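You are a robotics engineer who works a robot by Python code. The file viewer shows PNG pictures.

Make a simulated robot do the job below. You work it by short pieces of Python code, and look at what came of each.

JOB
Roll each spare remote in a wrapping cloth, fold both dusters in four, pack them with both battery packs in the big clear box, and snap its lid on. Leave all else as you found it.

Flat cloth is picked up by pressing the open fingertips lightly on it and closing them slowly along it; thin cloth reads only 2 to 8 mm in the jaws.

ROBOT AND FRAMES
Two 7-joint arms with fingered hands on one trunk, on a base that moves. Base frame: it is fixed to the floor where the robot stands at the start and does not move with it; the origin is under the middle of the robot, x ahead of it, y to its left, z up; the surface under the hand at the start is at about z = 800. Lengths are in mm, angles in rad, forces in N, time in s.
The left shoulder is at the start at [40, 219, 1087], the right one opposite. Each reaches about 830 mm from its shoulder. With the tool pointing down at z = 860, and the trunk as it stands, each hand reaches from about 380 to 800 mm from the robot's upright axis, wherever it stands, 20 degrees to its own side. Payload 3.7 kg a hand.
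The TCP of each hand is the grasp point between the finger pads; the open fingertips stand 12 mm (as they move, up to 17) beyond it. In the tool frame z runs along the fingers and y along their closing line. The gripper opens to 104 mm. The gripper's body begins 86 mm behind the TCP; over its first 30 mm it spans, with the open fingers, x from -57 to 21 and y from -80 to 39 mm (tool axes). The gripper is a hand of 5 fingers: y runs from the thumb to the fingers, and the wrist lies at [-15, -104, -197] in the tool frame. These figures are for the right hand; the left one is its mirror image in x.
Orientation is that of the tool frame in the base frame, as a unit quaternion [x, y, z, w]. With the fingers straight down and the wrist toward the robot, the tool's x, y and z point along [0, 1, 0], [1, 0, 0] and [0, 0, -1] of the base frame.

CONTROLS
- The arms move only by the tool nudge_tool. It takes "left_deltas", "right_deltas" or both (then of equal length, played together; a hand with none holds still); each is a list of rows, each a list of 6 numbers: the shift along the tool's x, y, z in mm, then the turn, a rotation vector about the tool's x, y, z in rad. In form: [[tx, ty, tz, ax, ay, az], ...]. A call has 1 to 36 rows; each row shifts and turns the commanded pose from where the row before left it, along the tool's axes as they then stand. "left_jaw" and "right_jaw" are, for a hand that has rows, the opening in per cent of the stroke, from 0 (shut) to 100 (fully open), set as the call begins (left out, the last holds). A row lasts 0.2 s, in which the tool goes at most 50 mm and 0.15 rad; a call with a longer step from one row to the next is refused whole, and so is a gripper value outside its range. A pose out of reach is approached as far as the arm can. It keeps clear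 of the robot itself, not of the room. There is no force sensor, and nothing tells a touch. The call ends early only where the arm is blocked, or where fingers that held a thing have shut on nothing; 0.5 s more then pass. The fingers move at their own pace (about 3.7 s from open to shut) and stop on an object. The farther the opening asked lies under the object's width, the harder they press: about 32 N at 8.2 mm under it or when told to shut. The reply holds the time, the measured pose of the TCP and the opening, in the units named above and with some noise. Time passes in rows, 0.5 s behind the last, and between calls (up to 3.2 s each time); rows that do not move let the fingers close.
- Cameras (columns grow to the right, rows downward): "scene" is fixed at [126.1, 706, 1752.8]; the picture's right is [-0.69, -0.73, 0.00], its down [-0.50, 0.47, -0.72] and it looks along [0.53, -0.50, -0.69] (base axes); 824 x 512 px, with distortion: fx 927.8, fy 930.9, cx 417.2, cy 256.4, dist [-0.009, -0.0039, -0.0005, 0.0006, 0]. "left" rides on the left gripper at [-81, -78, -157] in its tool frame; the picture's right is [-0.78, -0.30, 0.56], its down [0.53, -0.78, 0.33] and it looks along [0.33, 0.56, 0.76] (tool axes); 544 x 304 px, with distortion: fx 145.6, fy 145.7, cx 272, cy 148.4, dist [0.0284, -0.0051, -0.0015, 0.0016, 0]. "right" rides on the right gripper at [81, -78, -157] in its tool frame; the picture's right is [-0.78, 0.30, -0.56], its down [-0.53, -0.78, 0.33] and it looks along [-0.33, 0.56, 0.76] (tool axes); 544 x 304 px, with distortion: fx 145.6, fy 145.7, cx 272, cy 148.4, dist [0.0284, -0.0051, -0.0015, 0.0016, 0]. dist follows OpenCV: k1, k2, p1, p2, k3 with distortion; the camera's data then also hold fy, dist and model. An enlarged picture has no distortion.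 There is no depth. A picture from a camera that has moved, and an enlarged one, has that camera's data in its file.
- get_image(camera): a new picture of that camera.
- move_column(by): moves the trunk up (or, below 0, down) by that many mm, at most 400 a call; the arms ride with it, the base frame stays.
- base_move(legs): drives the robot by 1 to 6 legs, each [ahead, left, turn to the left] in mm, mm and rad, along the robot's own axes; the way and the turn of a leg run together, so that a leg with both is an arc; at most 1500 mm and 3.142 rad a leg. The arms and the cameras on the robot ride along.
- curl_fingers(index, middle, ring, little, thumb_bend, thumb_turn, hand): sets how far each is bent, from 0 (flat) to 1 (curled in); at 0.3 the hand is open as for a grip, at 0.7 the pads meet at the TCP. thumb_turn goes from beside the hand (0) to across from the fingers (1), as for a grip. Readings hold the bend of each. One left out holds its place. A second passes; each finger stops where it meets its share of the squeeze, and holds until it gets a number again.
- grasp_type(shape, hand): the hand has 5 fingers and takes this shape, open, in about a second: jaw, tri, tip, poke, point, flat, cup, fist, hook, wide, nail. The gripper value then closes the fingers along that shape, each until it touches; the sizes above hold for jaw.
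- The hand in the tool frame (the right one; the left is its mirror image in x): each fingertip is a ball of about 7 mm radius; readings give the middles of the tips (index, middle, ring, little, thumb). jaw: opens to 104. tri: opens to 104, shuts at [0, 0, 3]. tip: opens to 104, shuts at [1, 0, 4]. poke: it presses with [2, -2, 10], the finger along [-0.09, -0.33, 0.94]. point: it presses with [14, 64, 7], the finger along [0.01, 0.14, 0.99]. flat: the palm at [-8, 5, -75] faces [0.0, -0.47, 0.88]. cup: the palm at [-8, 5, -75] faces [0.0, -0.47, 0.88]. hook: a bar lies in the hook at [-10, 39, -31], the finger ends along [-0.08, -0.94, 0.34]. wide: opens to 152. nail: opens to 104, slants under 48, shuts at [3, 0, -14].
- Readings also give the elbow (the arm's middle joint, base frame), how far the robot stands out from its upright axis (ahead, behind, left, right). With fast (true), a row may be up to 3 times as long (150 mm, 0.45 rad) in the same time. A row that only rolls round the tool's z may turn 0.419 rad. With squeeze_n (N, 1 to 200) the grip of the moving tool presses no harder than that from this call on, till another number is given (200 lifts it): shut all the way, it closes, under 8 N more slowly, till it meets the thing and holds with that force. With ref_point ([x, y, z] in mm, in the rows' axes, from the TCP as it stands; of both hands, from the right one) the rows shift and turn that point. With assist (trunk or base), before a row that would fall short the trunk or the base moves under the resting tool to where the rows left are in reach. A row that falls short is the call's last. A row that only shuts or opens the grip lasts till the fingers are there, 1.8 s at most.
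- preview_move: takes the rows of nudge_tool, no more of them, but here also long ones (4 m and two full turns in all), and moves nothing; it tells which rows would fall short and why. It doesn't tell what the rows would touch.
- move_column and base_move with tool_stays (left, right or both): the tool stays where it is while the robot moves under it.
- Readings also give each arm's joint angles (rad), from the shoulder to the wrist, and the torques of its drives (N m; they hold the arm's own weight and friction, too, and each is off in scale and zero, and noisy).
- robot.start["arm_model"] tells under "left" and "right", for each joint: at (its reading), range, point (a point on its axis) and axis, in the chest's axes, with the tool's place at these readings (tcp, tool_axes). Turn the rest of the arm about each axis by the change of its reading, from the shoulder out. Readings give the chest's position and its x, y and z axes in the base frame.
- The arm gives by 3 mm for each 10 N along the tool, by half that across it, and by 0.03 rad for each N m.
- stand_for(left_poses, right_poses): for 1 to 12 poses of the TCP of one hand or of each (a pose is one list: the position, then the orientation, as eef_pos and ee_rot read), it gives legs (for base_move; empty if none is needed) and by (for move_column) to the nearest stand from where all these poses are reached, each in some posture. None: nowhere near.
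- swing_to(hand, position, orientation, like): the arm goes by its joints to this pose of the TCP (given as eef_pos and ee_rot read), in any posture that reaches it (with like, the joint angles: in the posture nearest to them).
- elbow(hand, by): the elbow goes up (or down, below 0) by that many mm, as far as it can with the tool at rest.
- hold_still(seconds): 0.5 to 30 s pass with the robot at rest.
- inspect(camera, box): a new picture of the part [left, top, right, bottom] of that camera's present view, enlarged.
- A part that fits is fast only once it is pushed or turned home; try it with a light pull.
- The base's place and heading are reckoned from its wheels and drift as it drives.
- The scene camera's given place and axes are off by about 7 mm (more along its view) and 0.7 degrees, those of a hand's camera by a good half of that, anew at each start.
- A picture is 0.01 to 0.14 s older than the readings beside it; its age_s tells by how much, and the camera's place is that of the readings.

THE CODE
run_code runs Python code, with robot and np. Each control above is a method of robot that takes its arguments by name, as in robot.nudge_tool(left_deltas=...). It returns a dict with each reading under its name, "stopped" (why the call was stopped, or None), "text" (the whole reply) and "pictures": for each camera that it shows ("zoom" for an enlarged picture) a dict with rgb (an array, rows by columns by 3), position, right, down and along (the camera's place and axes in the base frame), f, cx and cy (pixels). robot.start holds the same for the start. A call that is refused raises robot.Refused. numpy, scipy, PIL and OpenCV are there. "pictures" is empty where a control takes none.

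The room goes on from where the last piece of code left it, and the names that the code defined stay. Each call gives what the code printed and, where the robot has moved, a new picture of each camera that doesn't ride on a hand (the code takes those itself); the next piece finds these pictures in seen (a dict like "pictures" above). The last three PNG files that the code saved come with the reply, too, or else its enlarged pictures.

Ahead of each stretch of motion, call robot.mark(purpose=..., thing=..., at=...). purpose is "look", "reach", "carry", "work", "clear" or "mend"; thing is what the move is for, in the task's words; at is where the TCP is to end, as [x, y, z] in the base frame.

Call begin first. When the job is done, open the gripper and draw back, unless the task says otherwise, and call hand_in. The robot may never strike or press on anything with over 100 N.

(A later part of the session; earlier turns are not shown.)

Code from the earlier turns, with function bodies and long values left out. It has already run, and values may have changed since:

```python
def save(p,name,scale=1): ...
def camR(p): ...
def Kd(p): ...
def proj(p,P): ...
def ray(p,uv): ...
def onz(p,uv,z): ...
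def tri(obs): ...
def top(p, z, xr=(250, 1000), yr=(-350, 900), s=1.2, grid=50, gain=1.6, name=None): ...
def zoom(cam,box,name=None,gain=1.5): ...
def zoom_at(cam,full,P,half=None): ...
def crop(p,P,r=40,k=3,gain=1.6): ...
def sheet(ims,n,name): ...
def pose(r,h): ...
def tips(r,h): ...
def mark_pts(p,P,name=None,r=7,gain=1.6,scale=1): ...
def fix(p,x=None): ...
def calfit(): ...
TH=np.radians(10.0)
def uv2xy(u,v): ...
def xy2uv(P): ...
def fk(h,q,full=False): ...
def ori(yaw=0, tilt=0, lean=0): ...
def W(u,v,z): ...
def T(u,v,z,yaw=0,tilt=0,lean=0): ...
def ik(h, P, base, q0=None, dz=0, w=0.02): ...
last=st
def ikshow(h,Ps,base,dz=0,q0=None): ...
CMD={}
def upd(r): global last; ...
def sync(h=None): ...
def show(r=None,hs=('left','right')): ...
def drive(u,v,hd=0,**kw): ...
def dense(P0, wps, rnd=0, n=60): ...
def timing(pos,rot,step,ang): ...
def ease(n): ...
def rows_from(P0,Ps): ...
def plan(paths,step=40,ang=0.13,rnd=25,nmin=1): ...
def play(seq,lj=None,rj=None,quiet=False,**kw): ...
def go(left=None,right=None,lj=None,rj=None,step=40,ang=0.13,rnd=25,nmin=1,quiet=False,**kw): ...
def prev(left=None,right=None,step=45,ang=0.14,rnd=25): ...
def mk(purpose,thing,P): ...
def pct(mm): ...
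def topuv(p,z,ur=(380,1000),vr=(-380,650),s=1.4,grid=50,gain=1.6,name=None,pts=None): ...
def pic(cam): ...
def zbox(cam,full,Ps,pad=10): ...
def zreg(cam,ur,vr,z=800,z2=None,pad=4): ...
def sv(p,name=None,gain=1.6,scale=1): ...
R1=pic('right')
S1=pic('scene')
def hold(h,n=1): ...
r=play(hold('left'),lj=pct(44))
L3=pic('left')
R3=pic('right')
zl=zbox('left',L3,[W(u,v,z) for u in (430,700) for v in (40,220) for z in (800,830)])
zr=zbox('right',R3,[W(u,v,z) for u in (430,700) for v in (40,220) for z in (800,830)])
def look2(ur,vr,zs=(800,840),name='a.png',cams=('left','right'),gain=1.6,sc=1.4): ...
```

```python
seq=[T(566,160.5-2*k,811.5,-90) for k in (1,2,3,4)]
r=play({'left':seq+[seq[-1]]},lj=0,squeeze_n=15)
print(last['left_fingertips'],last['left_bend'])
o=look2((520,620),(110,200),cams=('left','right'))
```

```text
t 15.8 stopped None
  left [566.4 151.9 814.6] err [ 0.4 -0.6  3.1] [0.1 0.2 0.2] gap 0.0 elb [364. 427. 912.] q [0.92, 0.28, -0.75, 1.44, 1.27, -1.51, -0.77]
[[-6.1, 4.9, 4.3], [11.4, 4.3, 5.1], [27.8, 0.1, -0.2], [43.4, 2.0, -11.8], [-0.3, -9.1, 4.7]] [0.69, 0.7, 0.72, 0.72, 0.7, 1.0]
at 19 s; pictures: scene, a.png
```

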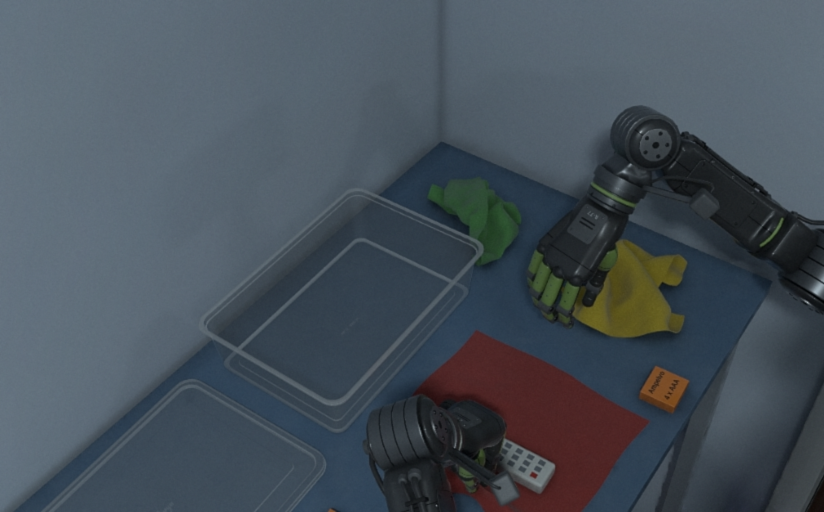

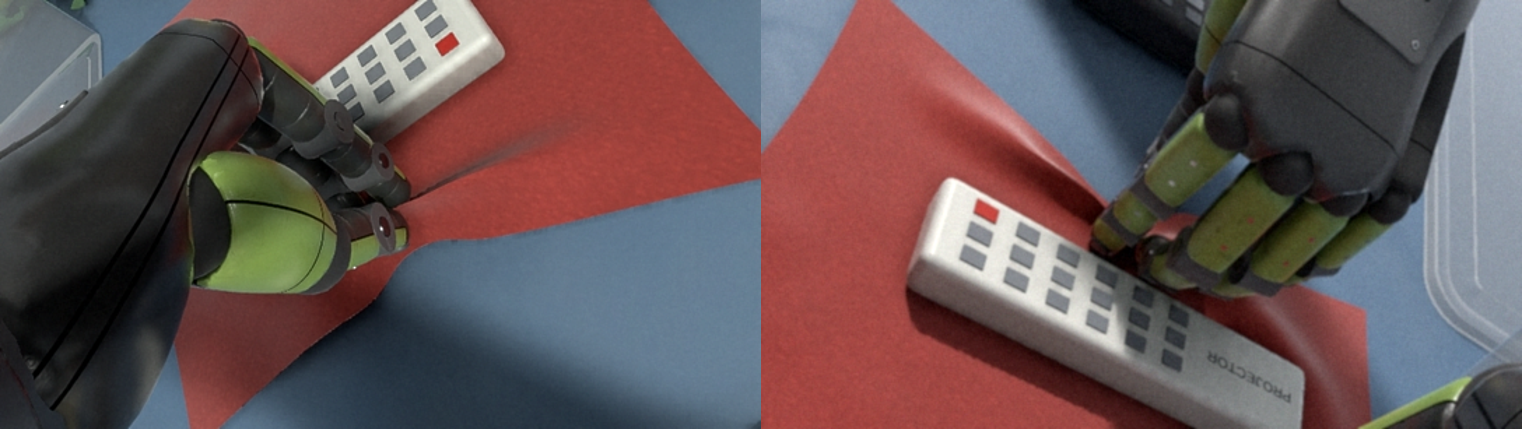

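```python
mk('work','red wrapping cloth: first flap over the remote',T(568,105,834))
go(left=[T(566,151,826,-90,-5),T(567,132,838,-90,-22)],step=12,ang=0.1,rnd=10)
o=look2((440,700),(60,200),cams=('left','right','scene'))
```

```text
t 20.9 stopped None
  left [567.8 131.9 837.8] err [ 0.8 -0.1 -0.2] [0.2 0.2 0. ] gap 0.0 elb [406. 376. 976.] q [1.18, 0.12, -1.02, 1.3, 1.18, -1.68, -0.58]
at 21 s; pictures: scene, a.png
```

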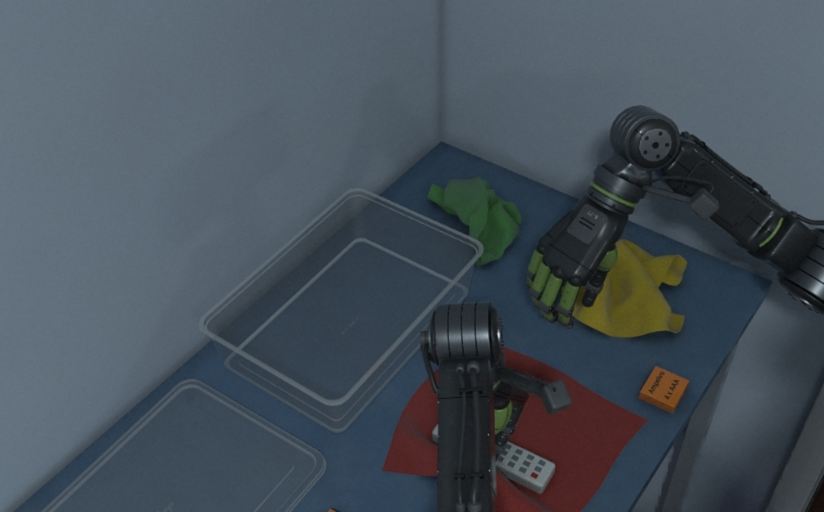

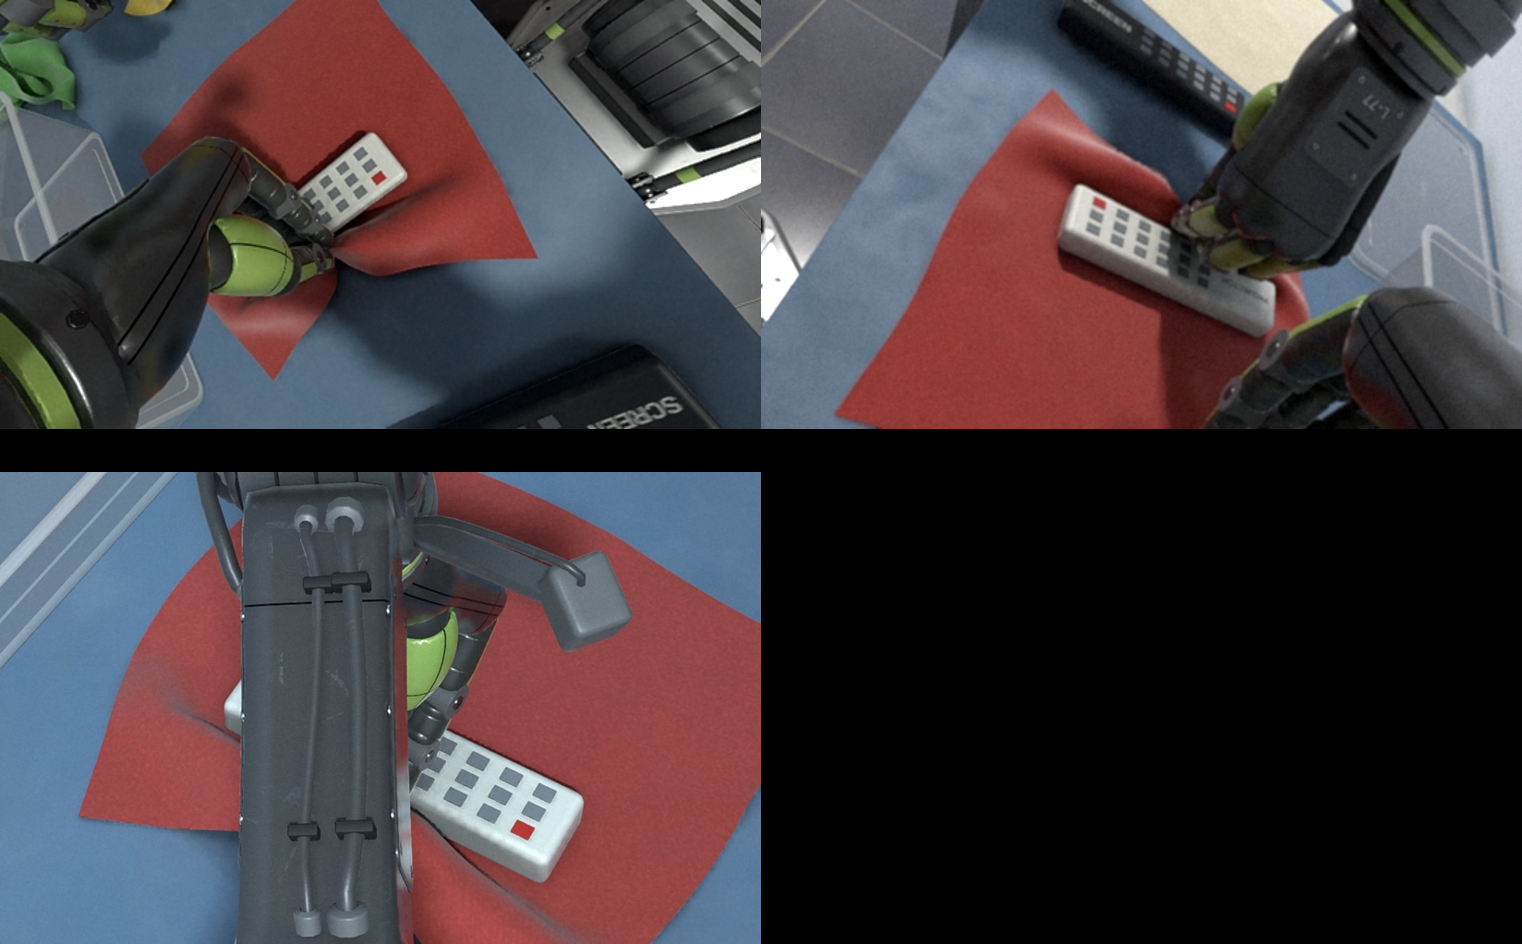

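```python
go(left=[T(568,112,838,-90,-30),T(568,96,833,-90,-35)],step=12,ang=0.1,rnd=10)
o=look2((440,700),(60,200),cams=('left','right'),name='a.png')
go(left=[T(568,90,836,-90,-30),T(568,80,840,-90,-22)],lj=pct(22),step=5,ang=0.06,rnd=10)
o=look2((440,700),(60,200),cams=('left','right'),name='b.png')
```

```text
t 22.6 stopped None
  left [568.3  95.3 832.9] err [ 0.3 -0.7 -0.1] [0.4 0.1 0.2] gap 0.0 elb [ 415.  307. 1016.] q [1.32, -0.09, -1.23, 1.02, 1.18, -1.71, -0.55]
t 24.4 stopped None
  left [568.3  78.8 840.6] err [ 0.3 -1.2  0.6] [ 0.5  0.4 -0. ] gap 25.2 elb [ 416.  338. 1007.] q [1.29, 0.01, -1.17, 1.15, 1.26, -1.58, -0.53]
at 24 s; pictures: scene, a.png, b.png
```

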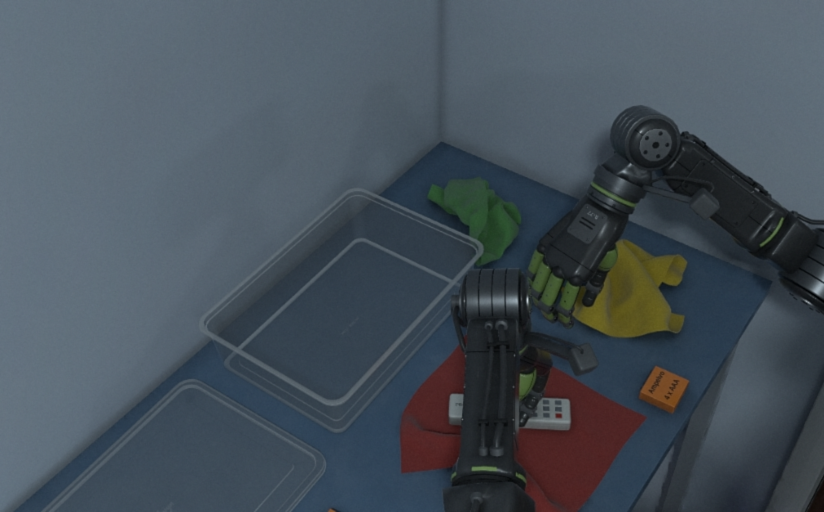

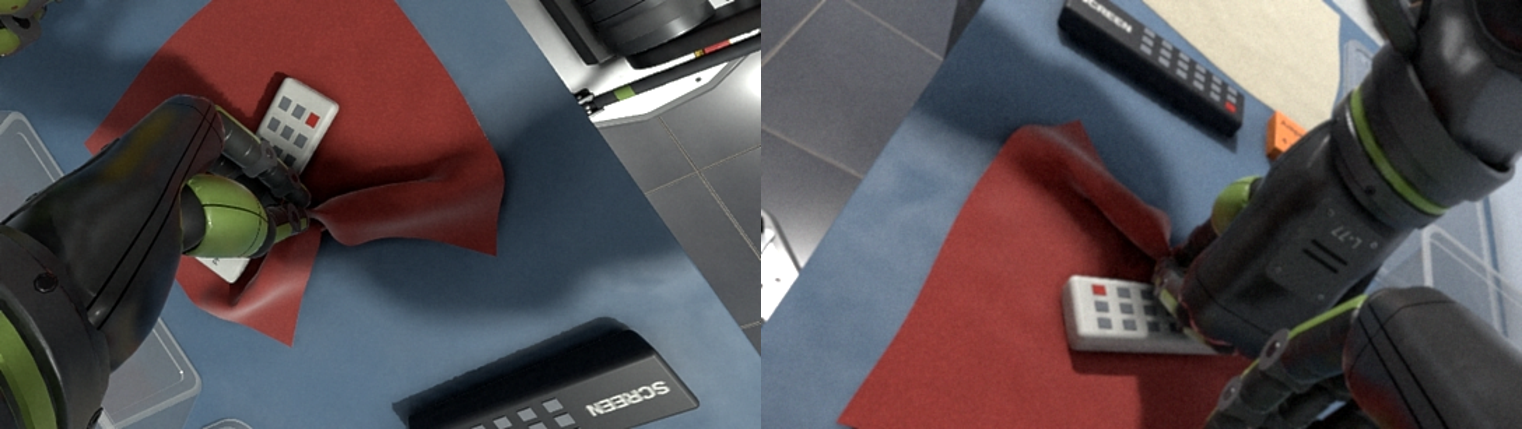

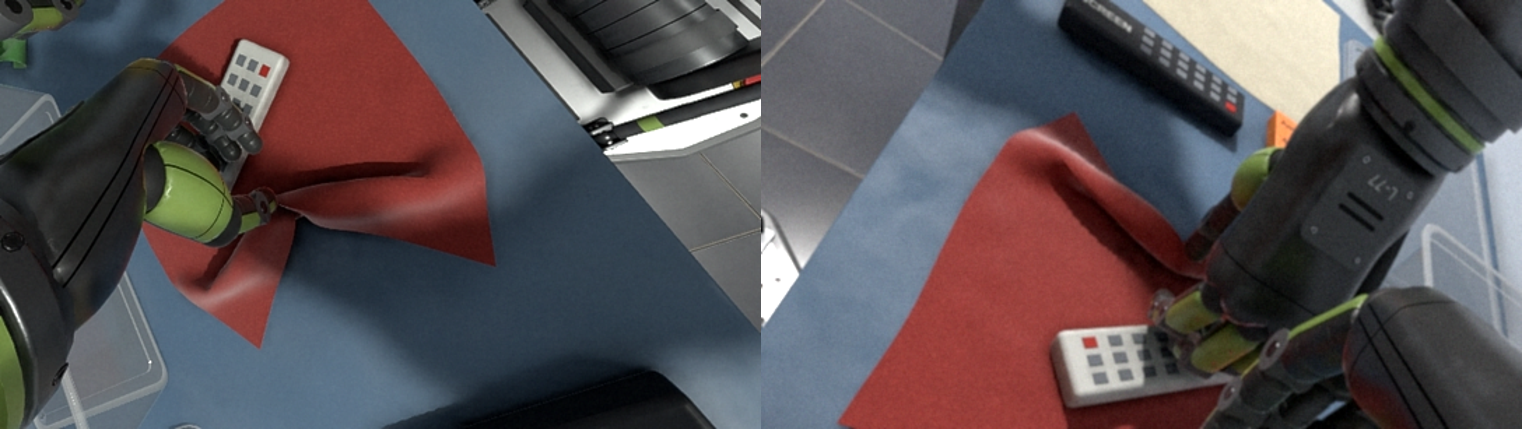

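```python
mk('mend','white remote, turned on the cloth',T(565,70,890))
go(left=[T(568,85,865,-85,-12),T(560,85,895,-60,0)],lj=pct(50),step=30,rnd=15)
o=look2((430,710),(-60,200),cams=('left','right','scene'),name='a.png')
sheet([topuv(o[c],803,(410,730),(-90,220),s=1.7,grid=50,gain=1.5) for c in o],3,'b.png')
```

```text
t 26.3 stopped None
  left [559.8  84.2 895.1] err [-0.2 -0.8  0.1] [0.1 0.1 0.2] gap 50.0 elb [399. 423. 976.] q [1.17, 0.27, -1.01, 1.65, 1.1, -1.37, 0.12]
at 26 s; pictures: scene, a.png, b.png
```

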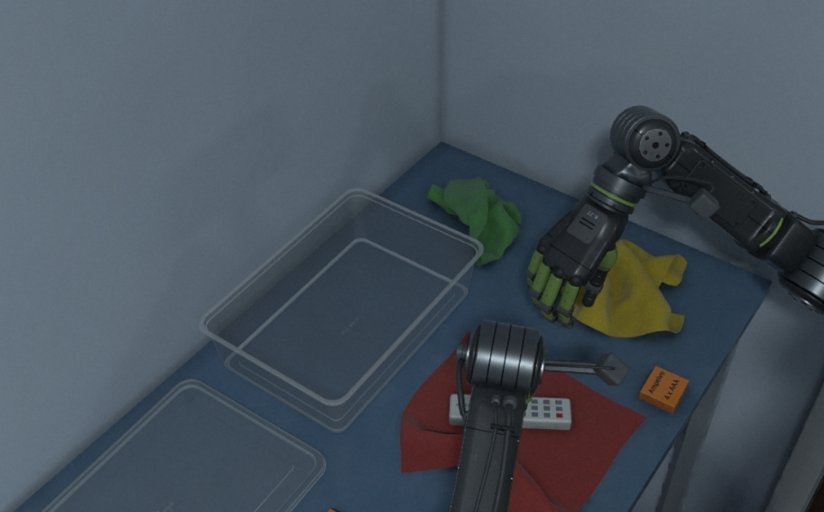

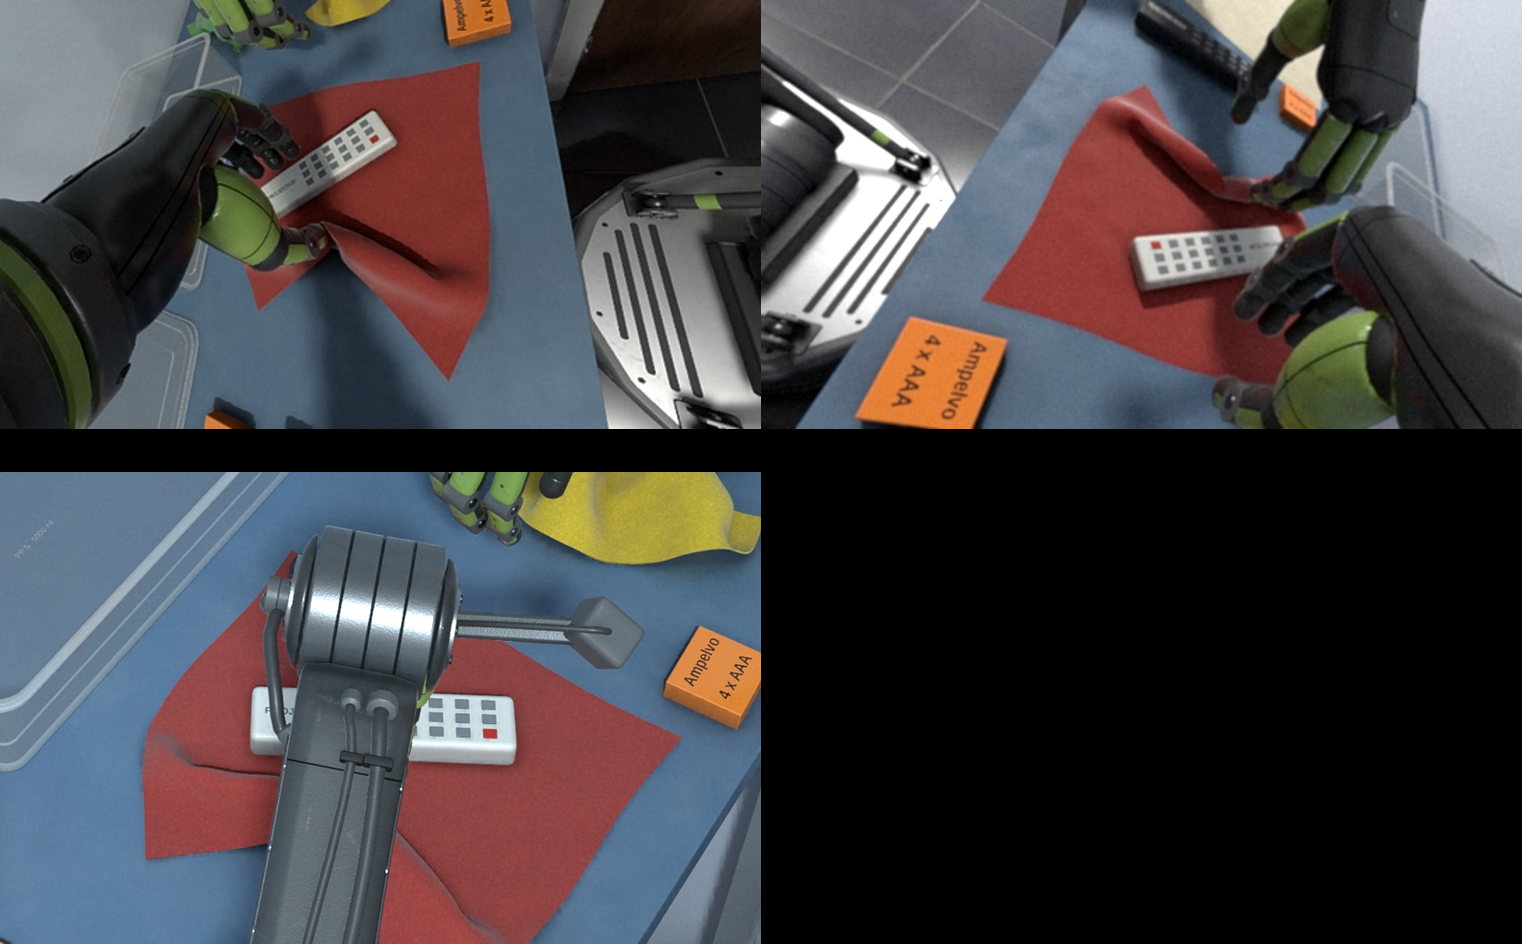

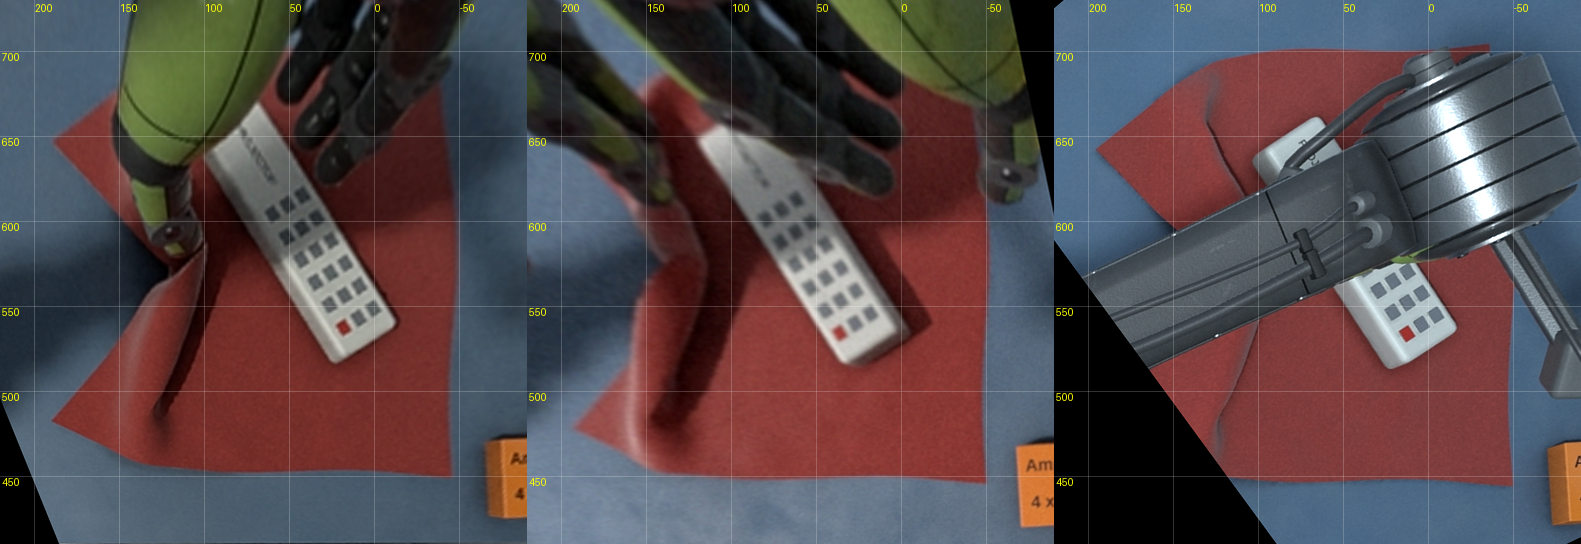

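```python
sheet([topuv(o[c],819,(500,680),(-30,130),s=3,grid=20,gain=1.3,pts=xy2uv(tips(last,'left'))) for c in o],3,'b.png')
```

```text
at 26 s; pictures: b.png
```

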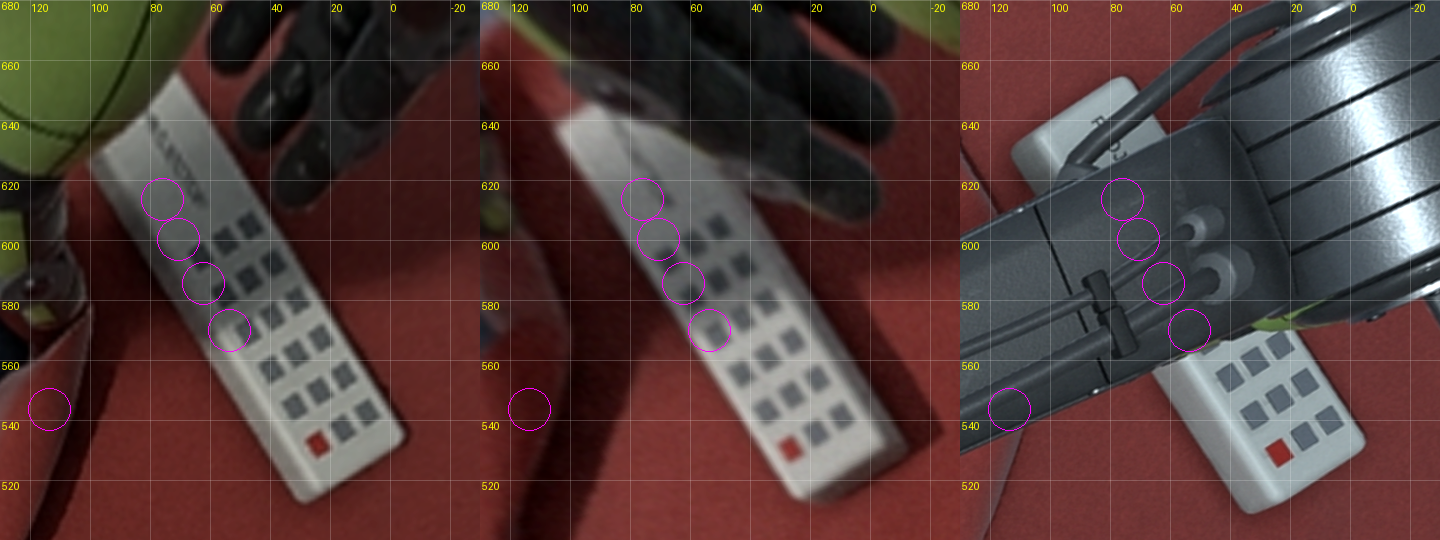

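```python
mk('mend','white remote: set it straight on the red cloth',T(575,48,818))
go(left=[T(585,50.5,850,-56.7),T(585,50.5,818.5,-56.7)],step=25,rnd=15)
r=play(hold('left'),lj=0,squeeze_n=12)
go(left=[T(584,50.5,828,-58),T(575,48,828,-89),T(575,48,818.8,-90)],step=20,ang=0.12,rnd=8)
r=play(hold('left'),lj=pct(45))
print(last['left_finger_gap'])
ikshow('left',[T(467,-28,860,-45),T(467,-28,813,-45),T(467,50,850,-45)],(67,130,0))
ikshow('right',[T(681,-18,860,45),T(681,-18,813,45),T(681,60,850,45)],(67,130,0))
mk('reach','right corners of the red wrapping cloth',T(467,-28,813))
prev(left=[T(575,48,855,-90),T(467,-28,860,-45)],right=[T(681,-18,860,45)])
```

```text
t 27.7 stopped None
  left [585.5  49.3 817.6] err [ 0.5 -1.2 -0.9] [0.  0.5 0.4] gap 50.0 elb [392. 389. 946.] q [1.08, 0.17, -1.1, 1.46, 0.96, -1.21, 0.09]
t 29.2 stopped None
  left [585.6  49.6 817.9] err [ 0.6 -0.9 -0.6] [0.  0.5 0.3] gap 33.7 elb [392. 389. 946.] q [1.08, 0.17, -1.1, 1.46, 0.95, -1.21, 0.09]
t 31.1 stopped None
  left [574.8  46.9 818. ] err [-0.2 -1.1 -0.8] [0.2 0.  0.2] gap 33.7 elb [399. 369. 959.] q [1.13, 0.1, -1.05, 1.22, 1.37, -1.3, -0.67]
t 32.2 stopped None
  left [575.4  46.9 818.1] err [ 0.4 -1.1 -0.7] [0.3 0.1 0.1] gap 43.7 elb [399. 369. 960.] q [1.13, 0.1, -1.05, 1.21, 1.36, -1.29, -0.67]
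43.7
left [467. -28. 860.] err 0.0 [ 0.93 -0.08 -1.06  1.77  0.54 -1.62  0.57] elb [366. 306. 907.] wr [ 404.   56. 1057.]
left [467. -28. 813.] err 0.0 [ 0.85 -0.04 -1.12  1.75  0.48 -1.52  0.56] elb [351. 317. 886.] wr [ 404.   56. 1010.]
left [467.  50. 850.] err 0.0 [ 0.86  0.14 -0.99  1.99  0.61 -1.63  0.53] elb [355. 378. 891.] wr [ 404.  134. 1047.]
right [681. -18. 860.] err 0.0 [ 1.    0.4  -0.57  1.29  0.99 -1.41 -0.32] elb [ 367. -202.  942.] wr [ 618. -103. 1057.]
right [681. -18. 813.] err 0.0 [ 0.92  0.39 -0.58  1.27  0.97 -1.32 -0.37] elb [ 356. -201.  922.] wr [ 618. -103. 1010.]
right [681.  60. 850.] err 0.0 [ 1.01  0.25 -0.65  1.27  0.88 -1.37 -0.21] elb [ 380. -157.  937.] wr [ 618.  -25. 1047.]
8 rows: every row is in reach
left fingertips at the last pose, as now bent (base frame): [[485.0, 31.0, 854.0], [495.0, 45.0, 854.0], [505.0, 59.0, 858.0], [516.0, 70.0, 870.0], [440.0, 70.0, 855.0]]
right fingertips at the last pose, as now bent (base frame): [[681.0, 123.0, 855.0], [695.0, 113.0, 856.0], [708.0, 105.0, 859.0], [723.0, 98.0, 871.0], [661.0, 83.0, 856.0]]
at 32 s; pictures: scene
```

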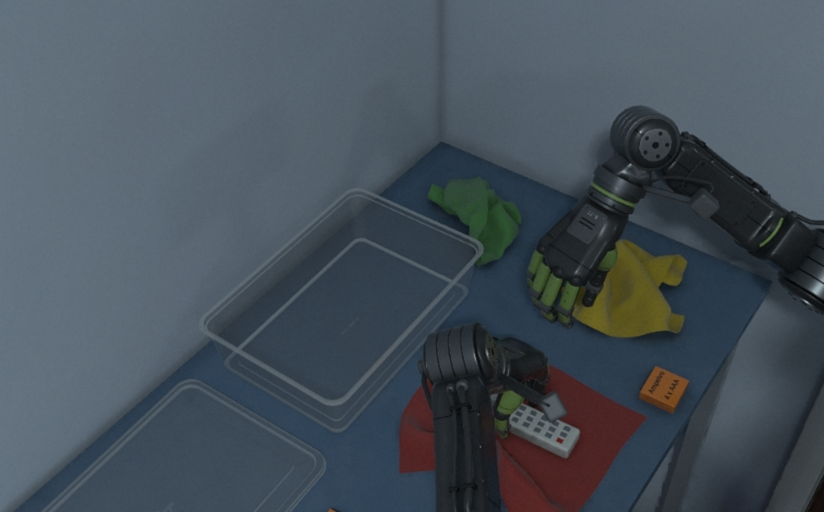

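```python
S1f=S1
sheet([topuv(p,z,(690,1000),(-160,260),s=1.6,grid=20,gain=1.7) for z in (880,890) for p in (S1,R1)],2,'a.png')
```

```text
at 32 s; pictures: a.png
```

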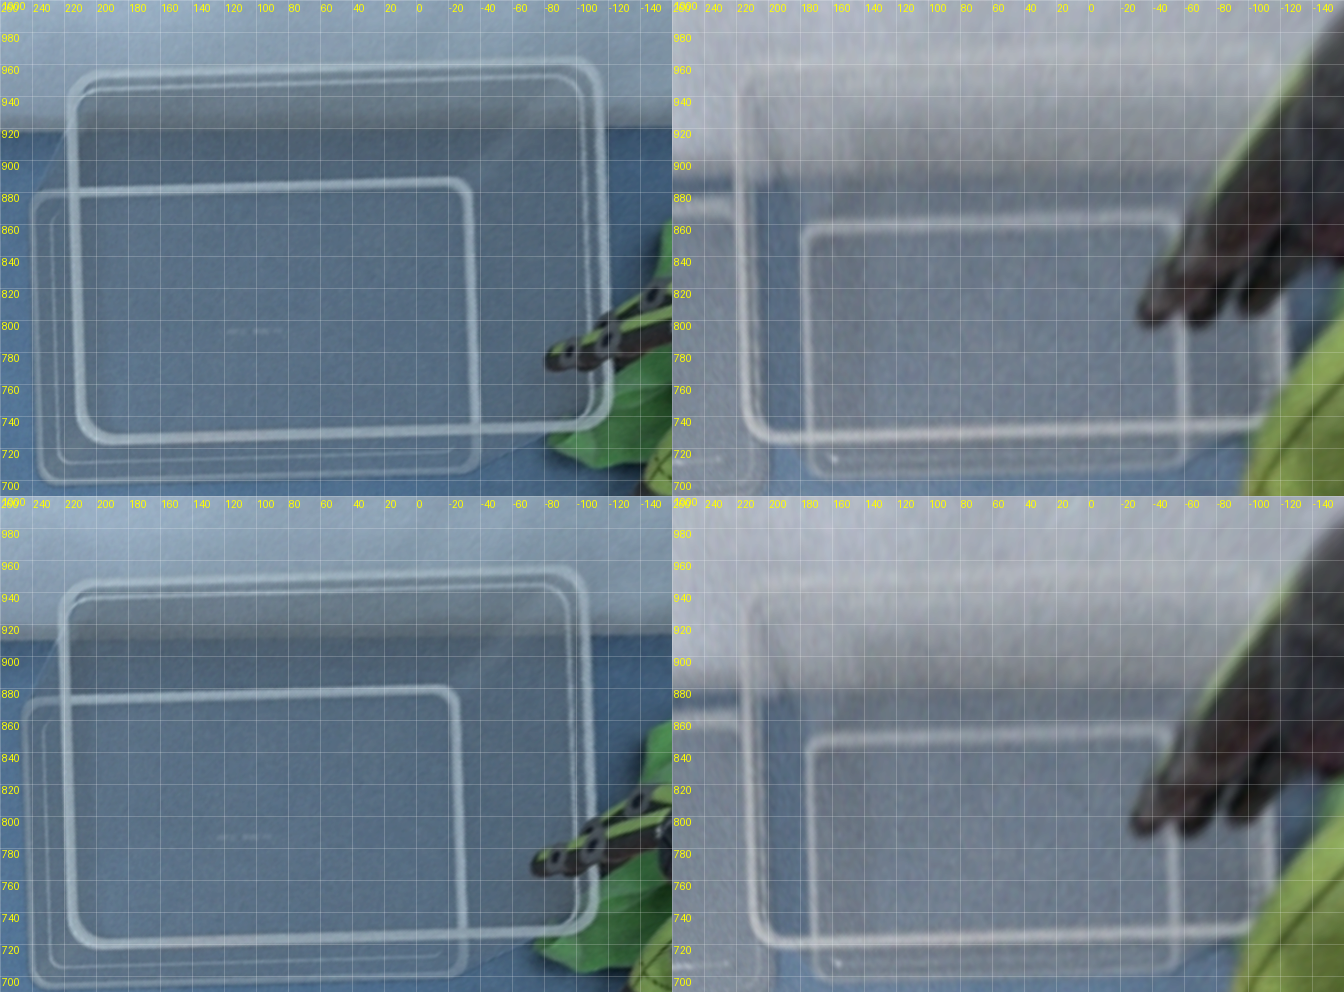

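```python
def hand_spheres(h,gap=10):
    g=gap/2+7; S=[]
    for x,dz in ((6,0),(-11,0),(-28,-4),(-44,-15)):
        S+=[(x,g,4+dz,7),(x,14+g*0.85,-13+dz,8.5),(x-1,27+g*0.5,-36+dz*.7,9),(x-2,26+g*0.25,-56+dz*.4,9),(x-2,22,-78,12)]
    S+=[(0,-g,3,7),(0,-g*0.9-11,-15,9),(0,-g*0.6-22,-40,11),(0,-g*0.3-28,-68,19)]
    S+=[(0,0,-95,24),(-34,0,-95,24),(-2,-28,-112,24),(-32,-28,-112,24),(-15,-62,-142,36),(-15,-104,-197,48),(81,-78,-157,22),(50,-82,-165,10)]
    S=np.array(S,float)
    if h=='left': S[:,0]*=-1
    return S
BOX=dict(c=np.array([841,51.]),a=np.radians(1.5),h=np.array([116,169.]),z=884)
def basenow():
    b=last['robot x, y, heading']; q=xy2uv([b[0],b[1]]); return (q[0],q[1],np.degrees(b[2]-TH))
def world_spheres(h,P,gap,q0=None,arm=True,base=None,dz=None):
    S=hand_spheres(h,gap); X=xy2uv(P[0]+P[1].apply(S[:,:3])); r=S[:,3]; e=0;q=None
    if arm:
        q,e,J=ik(h,P,base or basenow(),q0,last['chest position'][2]-1086.8 if dz is None else dz)
        t=np.linspace(0,1,7)[:-1,None]; X=np.vstack([X,J[3]+t*(J[5]-J[3])]); r=np.r_[r,55,[42]*5]
    return X,r,q,e
def boxdist(X,r,solid=False):
    c,s=np.cos(BOX['a']),np.sin(BOX['a']); d=X[:,:2]-BOX['c']; l=np.abs(np.c_[d@[c,s],d@[-s,c]])
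    inset=np.clip((BOX['z']-8-X[:,2])/76,0,1)*10+np.where(X[:,2]<BOX['z']-14,5,0)
    q=l-(BOX['h']-inset[:,None]); sd=np.linalg.norm(np.maximum(q,0),axis=1)+np.minimum(q.max(1),0)
    hd=np.maximum(sd,0) if solid else np.where(sd>0,sd,np.maximum(-sd-8,0))
    return np.hypot(hd,np.maximum(X[:,2]-BOX['z'],0))-r
def check(left=None,right=None,lg=10,rg=10,step=40,base=None,dz=None,verbose=False):
    seq=plan(dict(left=left,right=right),step); n=len(next(iter(seq.values()))); q={'left':None,'right':None}; res=[]
    for i in range(n):
        D={}
        for h,g in (('left',lg),('right',rg)):
            P=seq[h][i] if h in seq else CMD[h]; X,r,q[h],e=world_spheres(h,P,g,q[h],base=base,dz=dz); D[h]=(X,r,e)
        (A,ra,ea),(B,rb,eb)=D['left'],D['right']
        hh=(np.linalg.norm(A[:,None]-B[None],axis=2)-ra[:,None]-rb[None]).min()
        X=np.vstack([A,B]);r=np.r_[ra,rb]
        tab=np.where(X[:,0]+r>403,np.hypot(np.maximum(403-X[:,0],0),np.maximum(X[:,2]-802,0))-r,999); tab[r<9.5]=999
        res.append([hh,boxdist(X,r).min(),(X[:,1]-r+370).min(),(972-X[:,0]-r).min(),tab.min(),-ea,-eb])
    res=np.array(res)
    if verbose: print(res.round(0))
    print('min: hands %.0f box %.0f wallR %.0f wallB %.0f table %.0f ikL %.0f ikR %.0f'%tuple(res.min(0)),'rows',res.argmin(0).tolist(),'of',n)
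    return res
Lp=[T(575,48,858,-90),T(492,-28,858,-35)];Rp=[T(640,-40,900,50),T(655,-28,858,25)]
check(Lp+[T(492,-28,813,-35)],Rp+[T(655,-28,813,25)],24,24,verbose=True)
```

```text
[[ 35.  97.  55. 334.  64.  -0.  -0.]
 [ 21.  93.  59. 322.  85.  -0.  -0.]
 [ 13.  76.  65. 304.  85.  -0.  -0.]
 [ 19.  61.  72. 286.  85.  -0.  -0.]
 [ 38.  47.  79. 271.  85.  -0.  -0.]
 [ 49.  38.  83. 263.  85.  -0.  -0.]
 [ 36.  31.  86. 260.  85.  -0.  -0.]
 [ 28.  23.  90. 258.  85.  -0.  -0.]
 [ 23.  17.  95. 256.  80.  -0.  -0.]
 [ 27.  12.  97. 256.  54.  -0.  -0.]
 [ 28.  17.  97. 256.  40.  -0.  -0.]]
min: hands 13 box 12 wallR 55 wallB 256 table 40 ikL -0 ikR -0 rows [2, 9, 0, 10, 10, 2, 6] of 11
at 32 s; pictures: none, as the robot has not moved
```

```python
Lp=[T(575,48,858,-90),T(525,15,860,-60),T(490,-28,850,-35)];Rp=[T(605,-80,905,62),T(648,-60,880,38),T(654,-28,850,25)]
check(Lp,Rp,24,24)
go(Lp,Rp,lj=pct(24),rj=pct(24),rnd=20)
o=look2((430,710),(-70,100),cams=('left','right','scene'),name='a.png')
pp=np.vstack([xy2uv(tips(last,h)) for h in ('left','right')])
sheet([topuv(o[c],803,(420,720),(-90,110),s=2.5,grid=20,gain=1.5,pts=pp) for c in o],3,'b.png')
```

```text
min: hands 28 box 16 wallR 51 wallB 257 table 65 ikL -0 ikR -0 rows [8, 9, 1, 9, 0, 2, 7] of 10
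t 34.6 stopped None
  left [489.9 -28.7 849.5] err [-0.1 -0.7 -0.5] [-0.1  0.5  0.1] gap 25.2 elb [396. 322. 956.] q [1.12, -0.04, -1.26, 1.7, 0.61, -1.53, 0.89]
  right [653.1 -27.7 850.1] err [-0.9  0.3  0.1] [ 0.4  0.2 -0.2] gap 25.9 elb [ 341. -221.  915.] q [0.87, 0.48, -0.57, 1.6, 0.77, -1.46, 0.14]
at 35 s; pictures: scene, a.png, b.png
```

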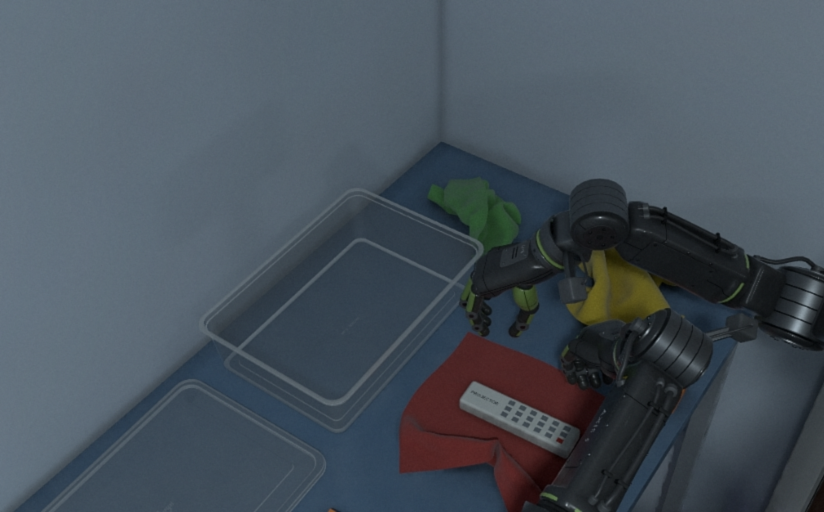

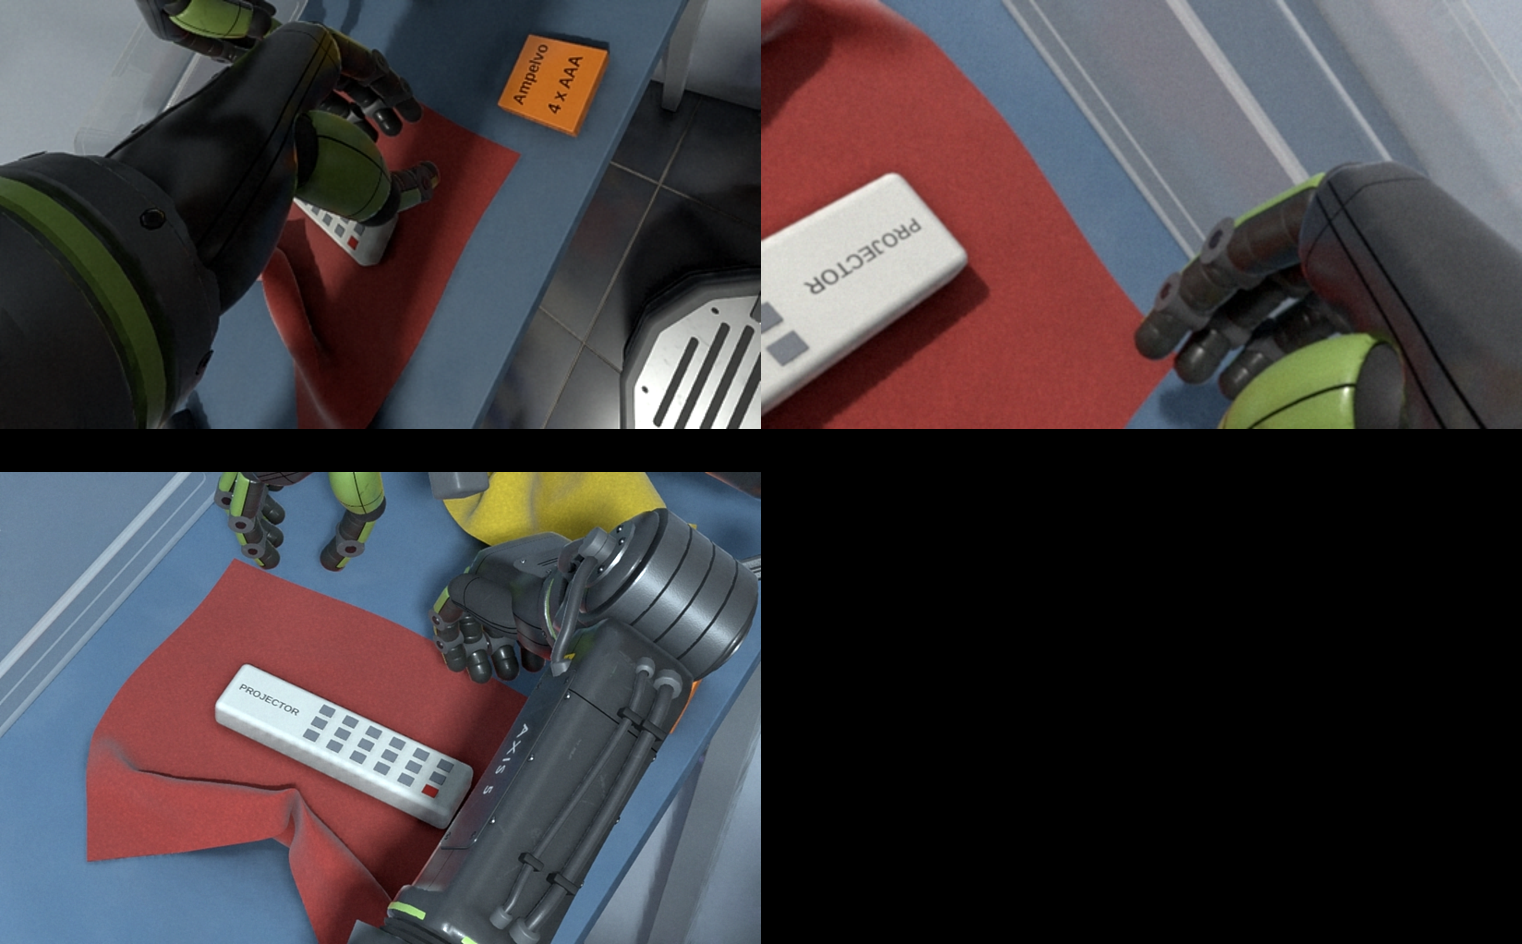

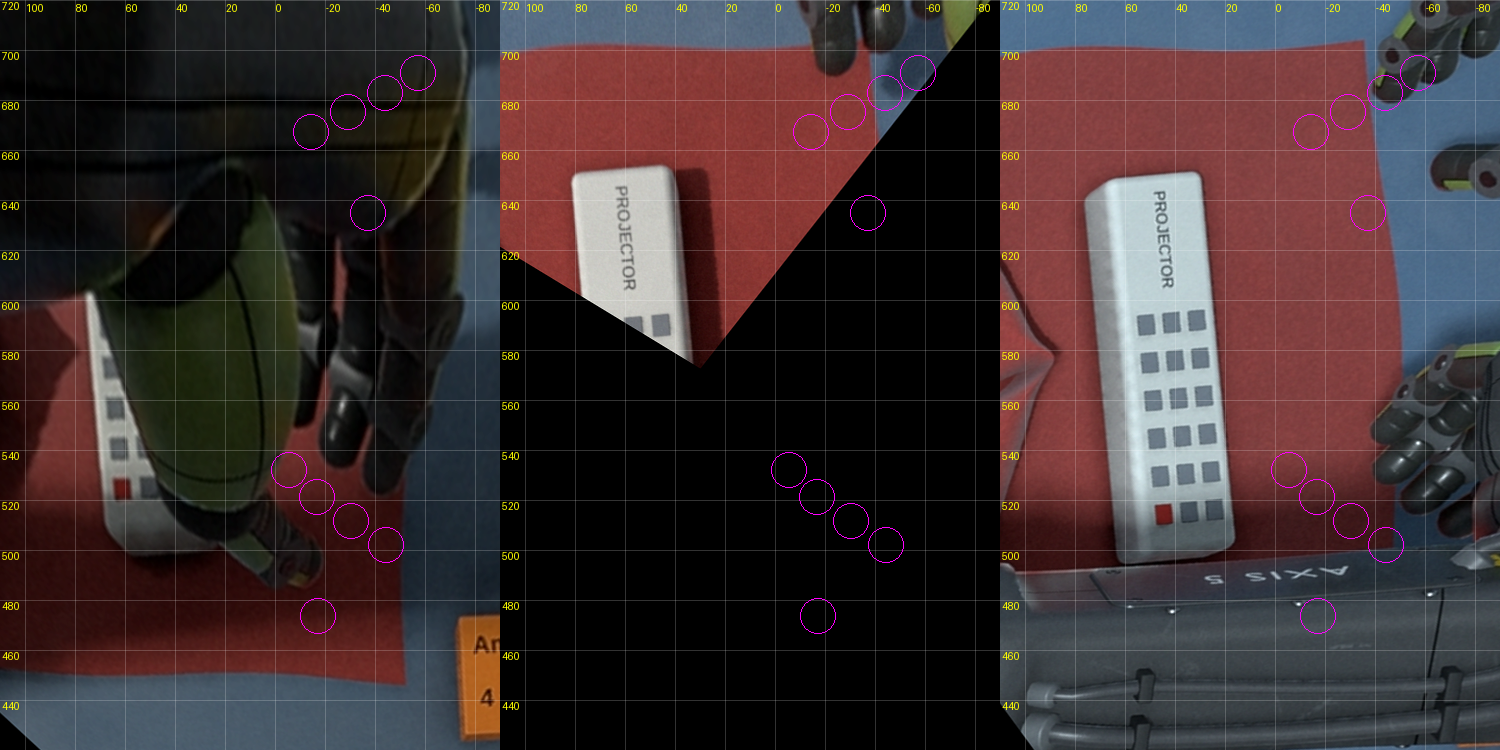

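```python
go([T(486,-33.5,822,-35),T(486,-33.5,812.5,-35)],[T(657,-26,822,25),T(657,-26,812.5,25)],step=14,rnd=5)
for h in ('left','right'): print(last[h+'_fingertips'])
```

```text
t 36.5 stopped None
  left [486.4 -34.6 814. ] err [ 0.4 -1.1  1.5] [-0.3  0.5  0.2] gap 22.6 elb [395. 325. 952.] q [1.12, -0.03, -1.37, 1.67, 0.59, -1.43, 0.95]
  right [655.8 -25.8 812.3] err [-1.2  0.2 -0.2] [ 0.4  0.2 -0.4] gap 25.9 elb [ 331. -218.  900.] q [0.81, 0.47, -0.59, 1.55, 0.74, -1.37, 0.12]
[[-5.8, 18.9, 4.5], [11.0, 19.0, 3.9], [27.7, 19.0, 0.0], [43.1, 21.2, -13.0], [-0.1, -20.0, 3.1]]
[[6.2, 18.4, 3.8], [-10.9, 19.4, 2.8], [-27.3, 19.9, -0.5], [-42.7, 21.5, -12.4], [-0.7, -20.4, 2.7]]
at 37 s; pictures: scene
```

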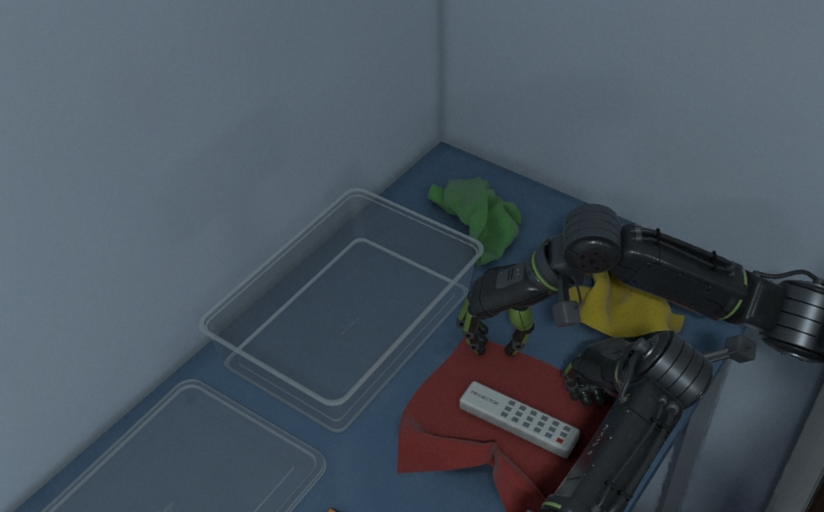

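```python
def sh(h,du=0,dv=0,dz=0,P=None):
    P=P or CMD[h]; return (P[0]+W(du,dv,dz),P[1])
r=play({'right':[sh('right',dz=-2.7)]})
print(last['right_fingertips'])
```

```text
t 37.2 stopped None
  right [656.6 -24.9 812. ] err [-0.4  1.1  2.2] [ 0.2  0.2 -0.4] gap 25.9 elb [ 332. -217.  900.] q [0.81, 0.46, -0.59, 1.55, 0.74, -1.37, 0.12]
[[6.2, 18.4, 3.8], [-10.2, 18.8, 3.4], [-27.3, 19.9, -0.5], [-42.7, 21.5, -12.4], [-0.7, -20.4, 2.7]]
at 38 s; pictures: scene
```

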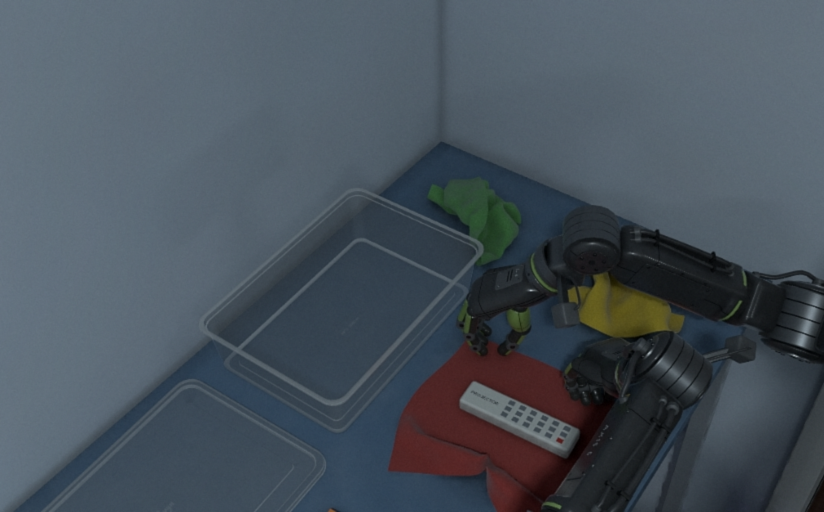

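```python
Ls=[sh('left',du=2*k,dv=0) for k in (1,2,3,4)];Rs=[sh('right',du=-2*k,dz=0.15*k) for k in (1,2,3,4)]
r=play({'left':Ls+[Ls[-1]],'right':Rs+[Rs[-1]]},lj=0,rj=0,squeeze_n=15)
for h in ('left','right'): print(last[h+'_fingertips'])
o={}
o['l']=zreg('left',(450,530),(-70,10),800,830);o['r']=zreg('right',(620,700),(-60,20),800,830);o['s']=zreg('scene',(440,710),(-60,200))
sheet([sv(o['l'],scale=1.4),sv(o['r'],scale=1.4),sv(o['s'],scale=.92)],2,'a.png')
```

```text
t 40.2 stopped None
  left [492.9 -34.5 814.4] err [-1.1 -1.   1.9] [-0.2  0.4  0.3] gap 0.0 elb [396. 325. 953.] q [1.12, -0.03, -1.36, 1.64, 0.6, -1.42, 0.93]
  right [648.3 -24.4 813. ] err [-0.7  1.6  2.6] [ 0.1  0.2 -0.4] gap 0.0 elb [ 328. -220.  898.] q [0.8, 0.48, -0.59, 1.59, 0.74, -1.38, 0.14]
[[-5.8, 0.5, 4.7], [10.6, 0.4, 4.5], [28.9, -0.1, 0.1], [43.2, 2.3, -11.6], [0.2, -7.3, 3.2]]
[[6.9, 5.5, 5.2], [-10.8, 1.6, 4.0], [-26.8, -0.8, 0.2], [-43.7, 1.7, -11.6], [-0.3, -5.4, 3.6]]
at 41 s; pictures: scene, a.png
```

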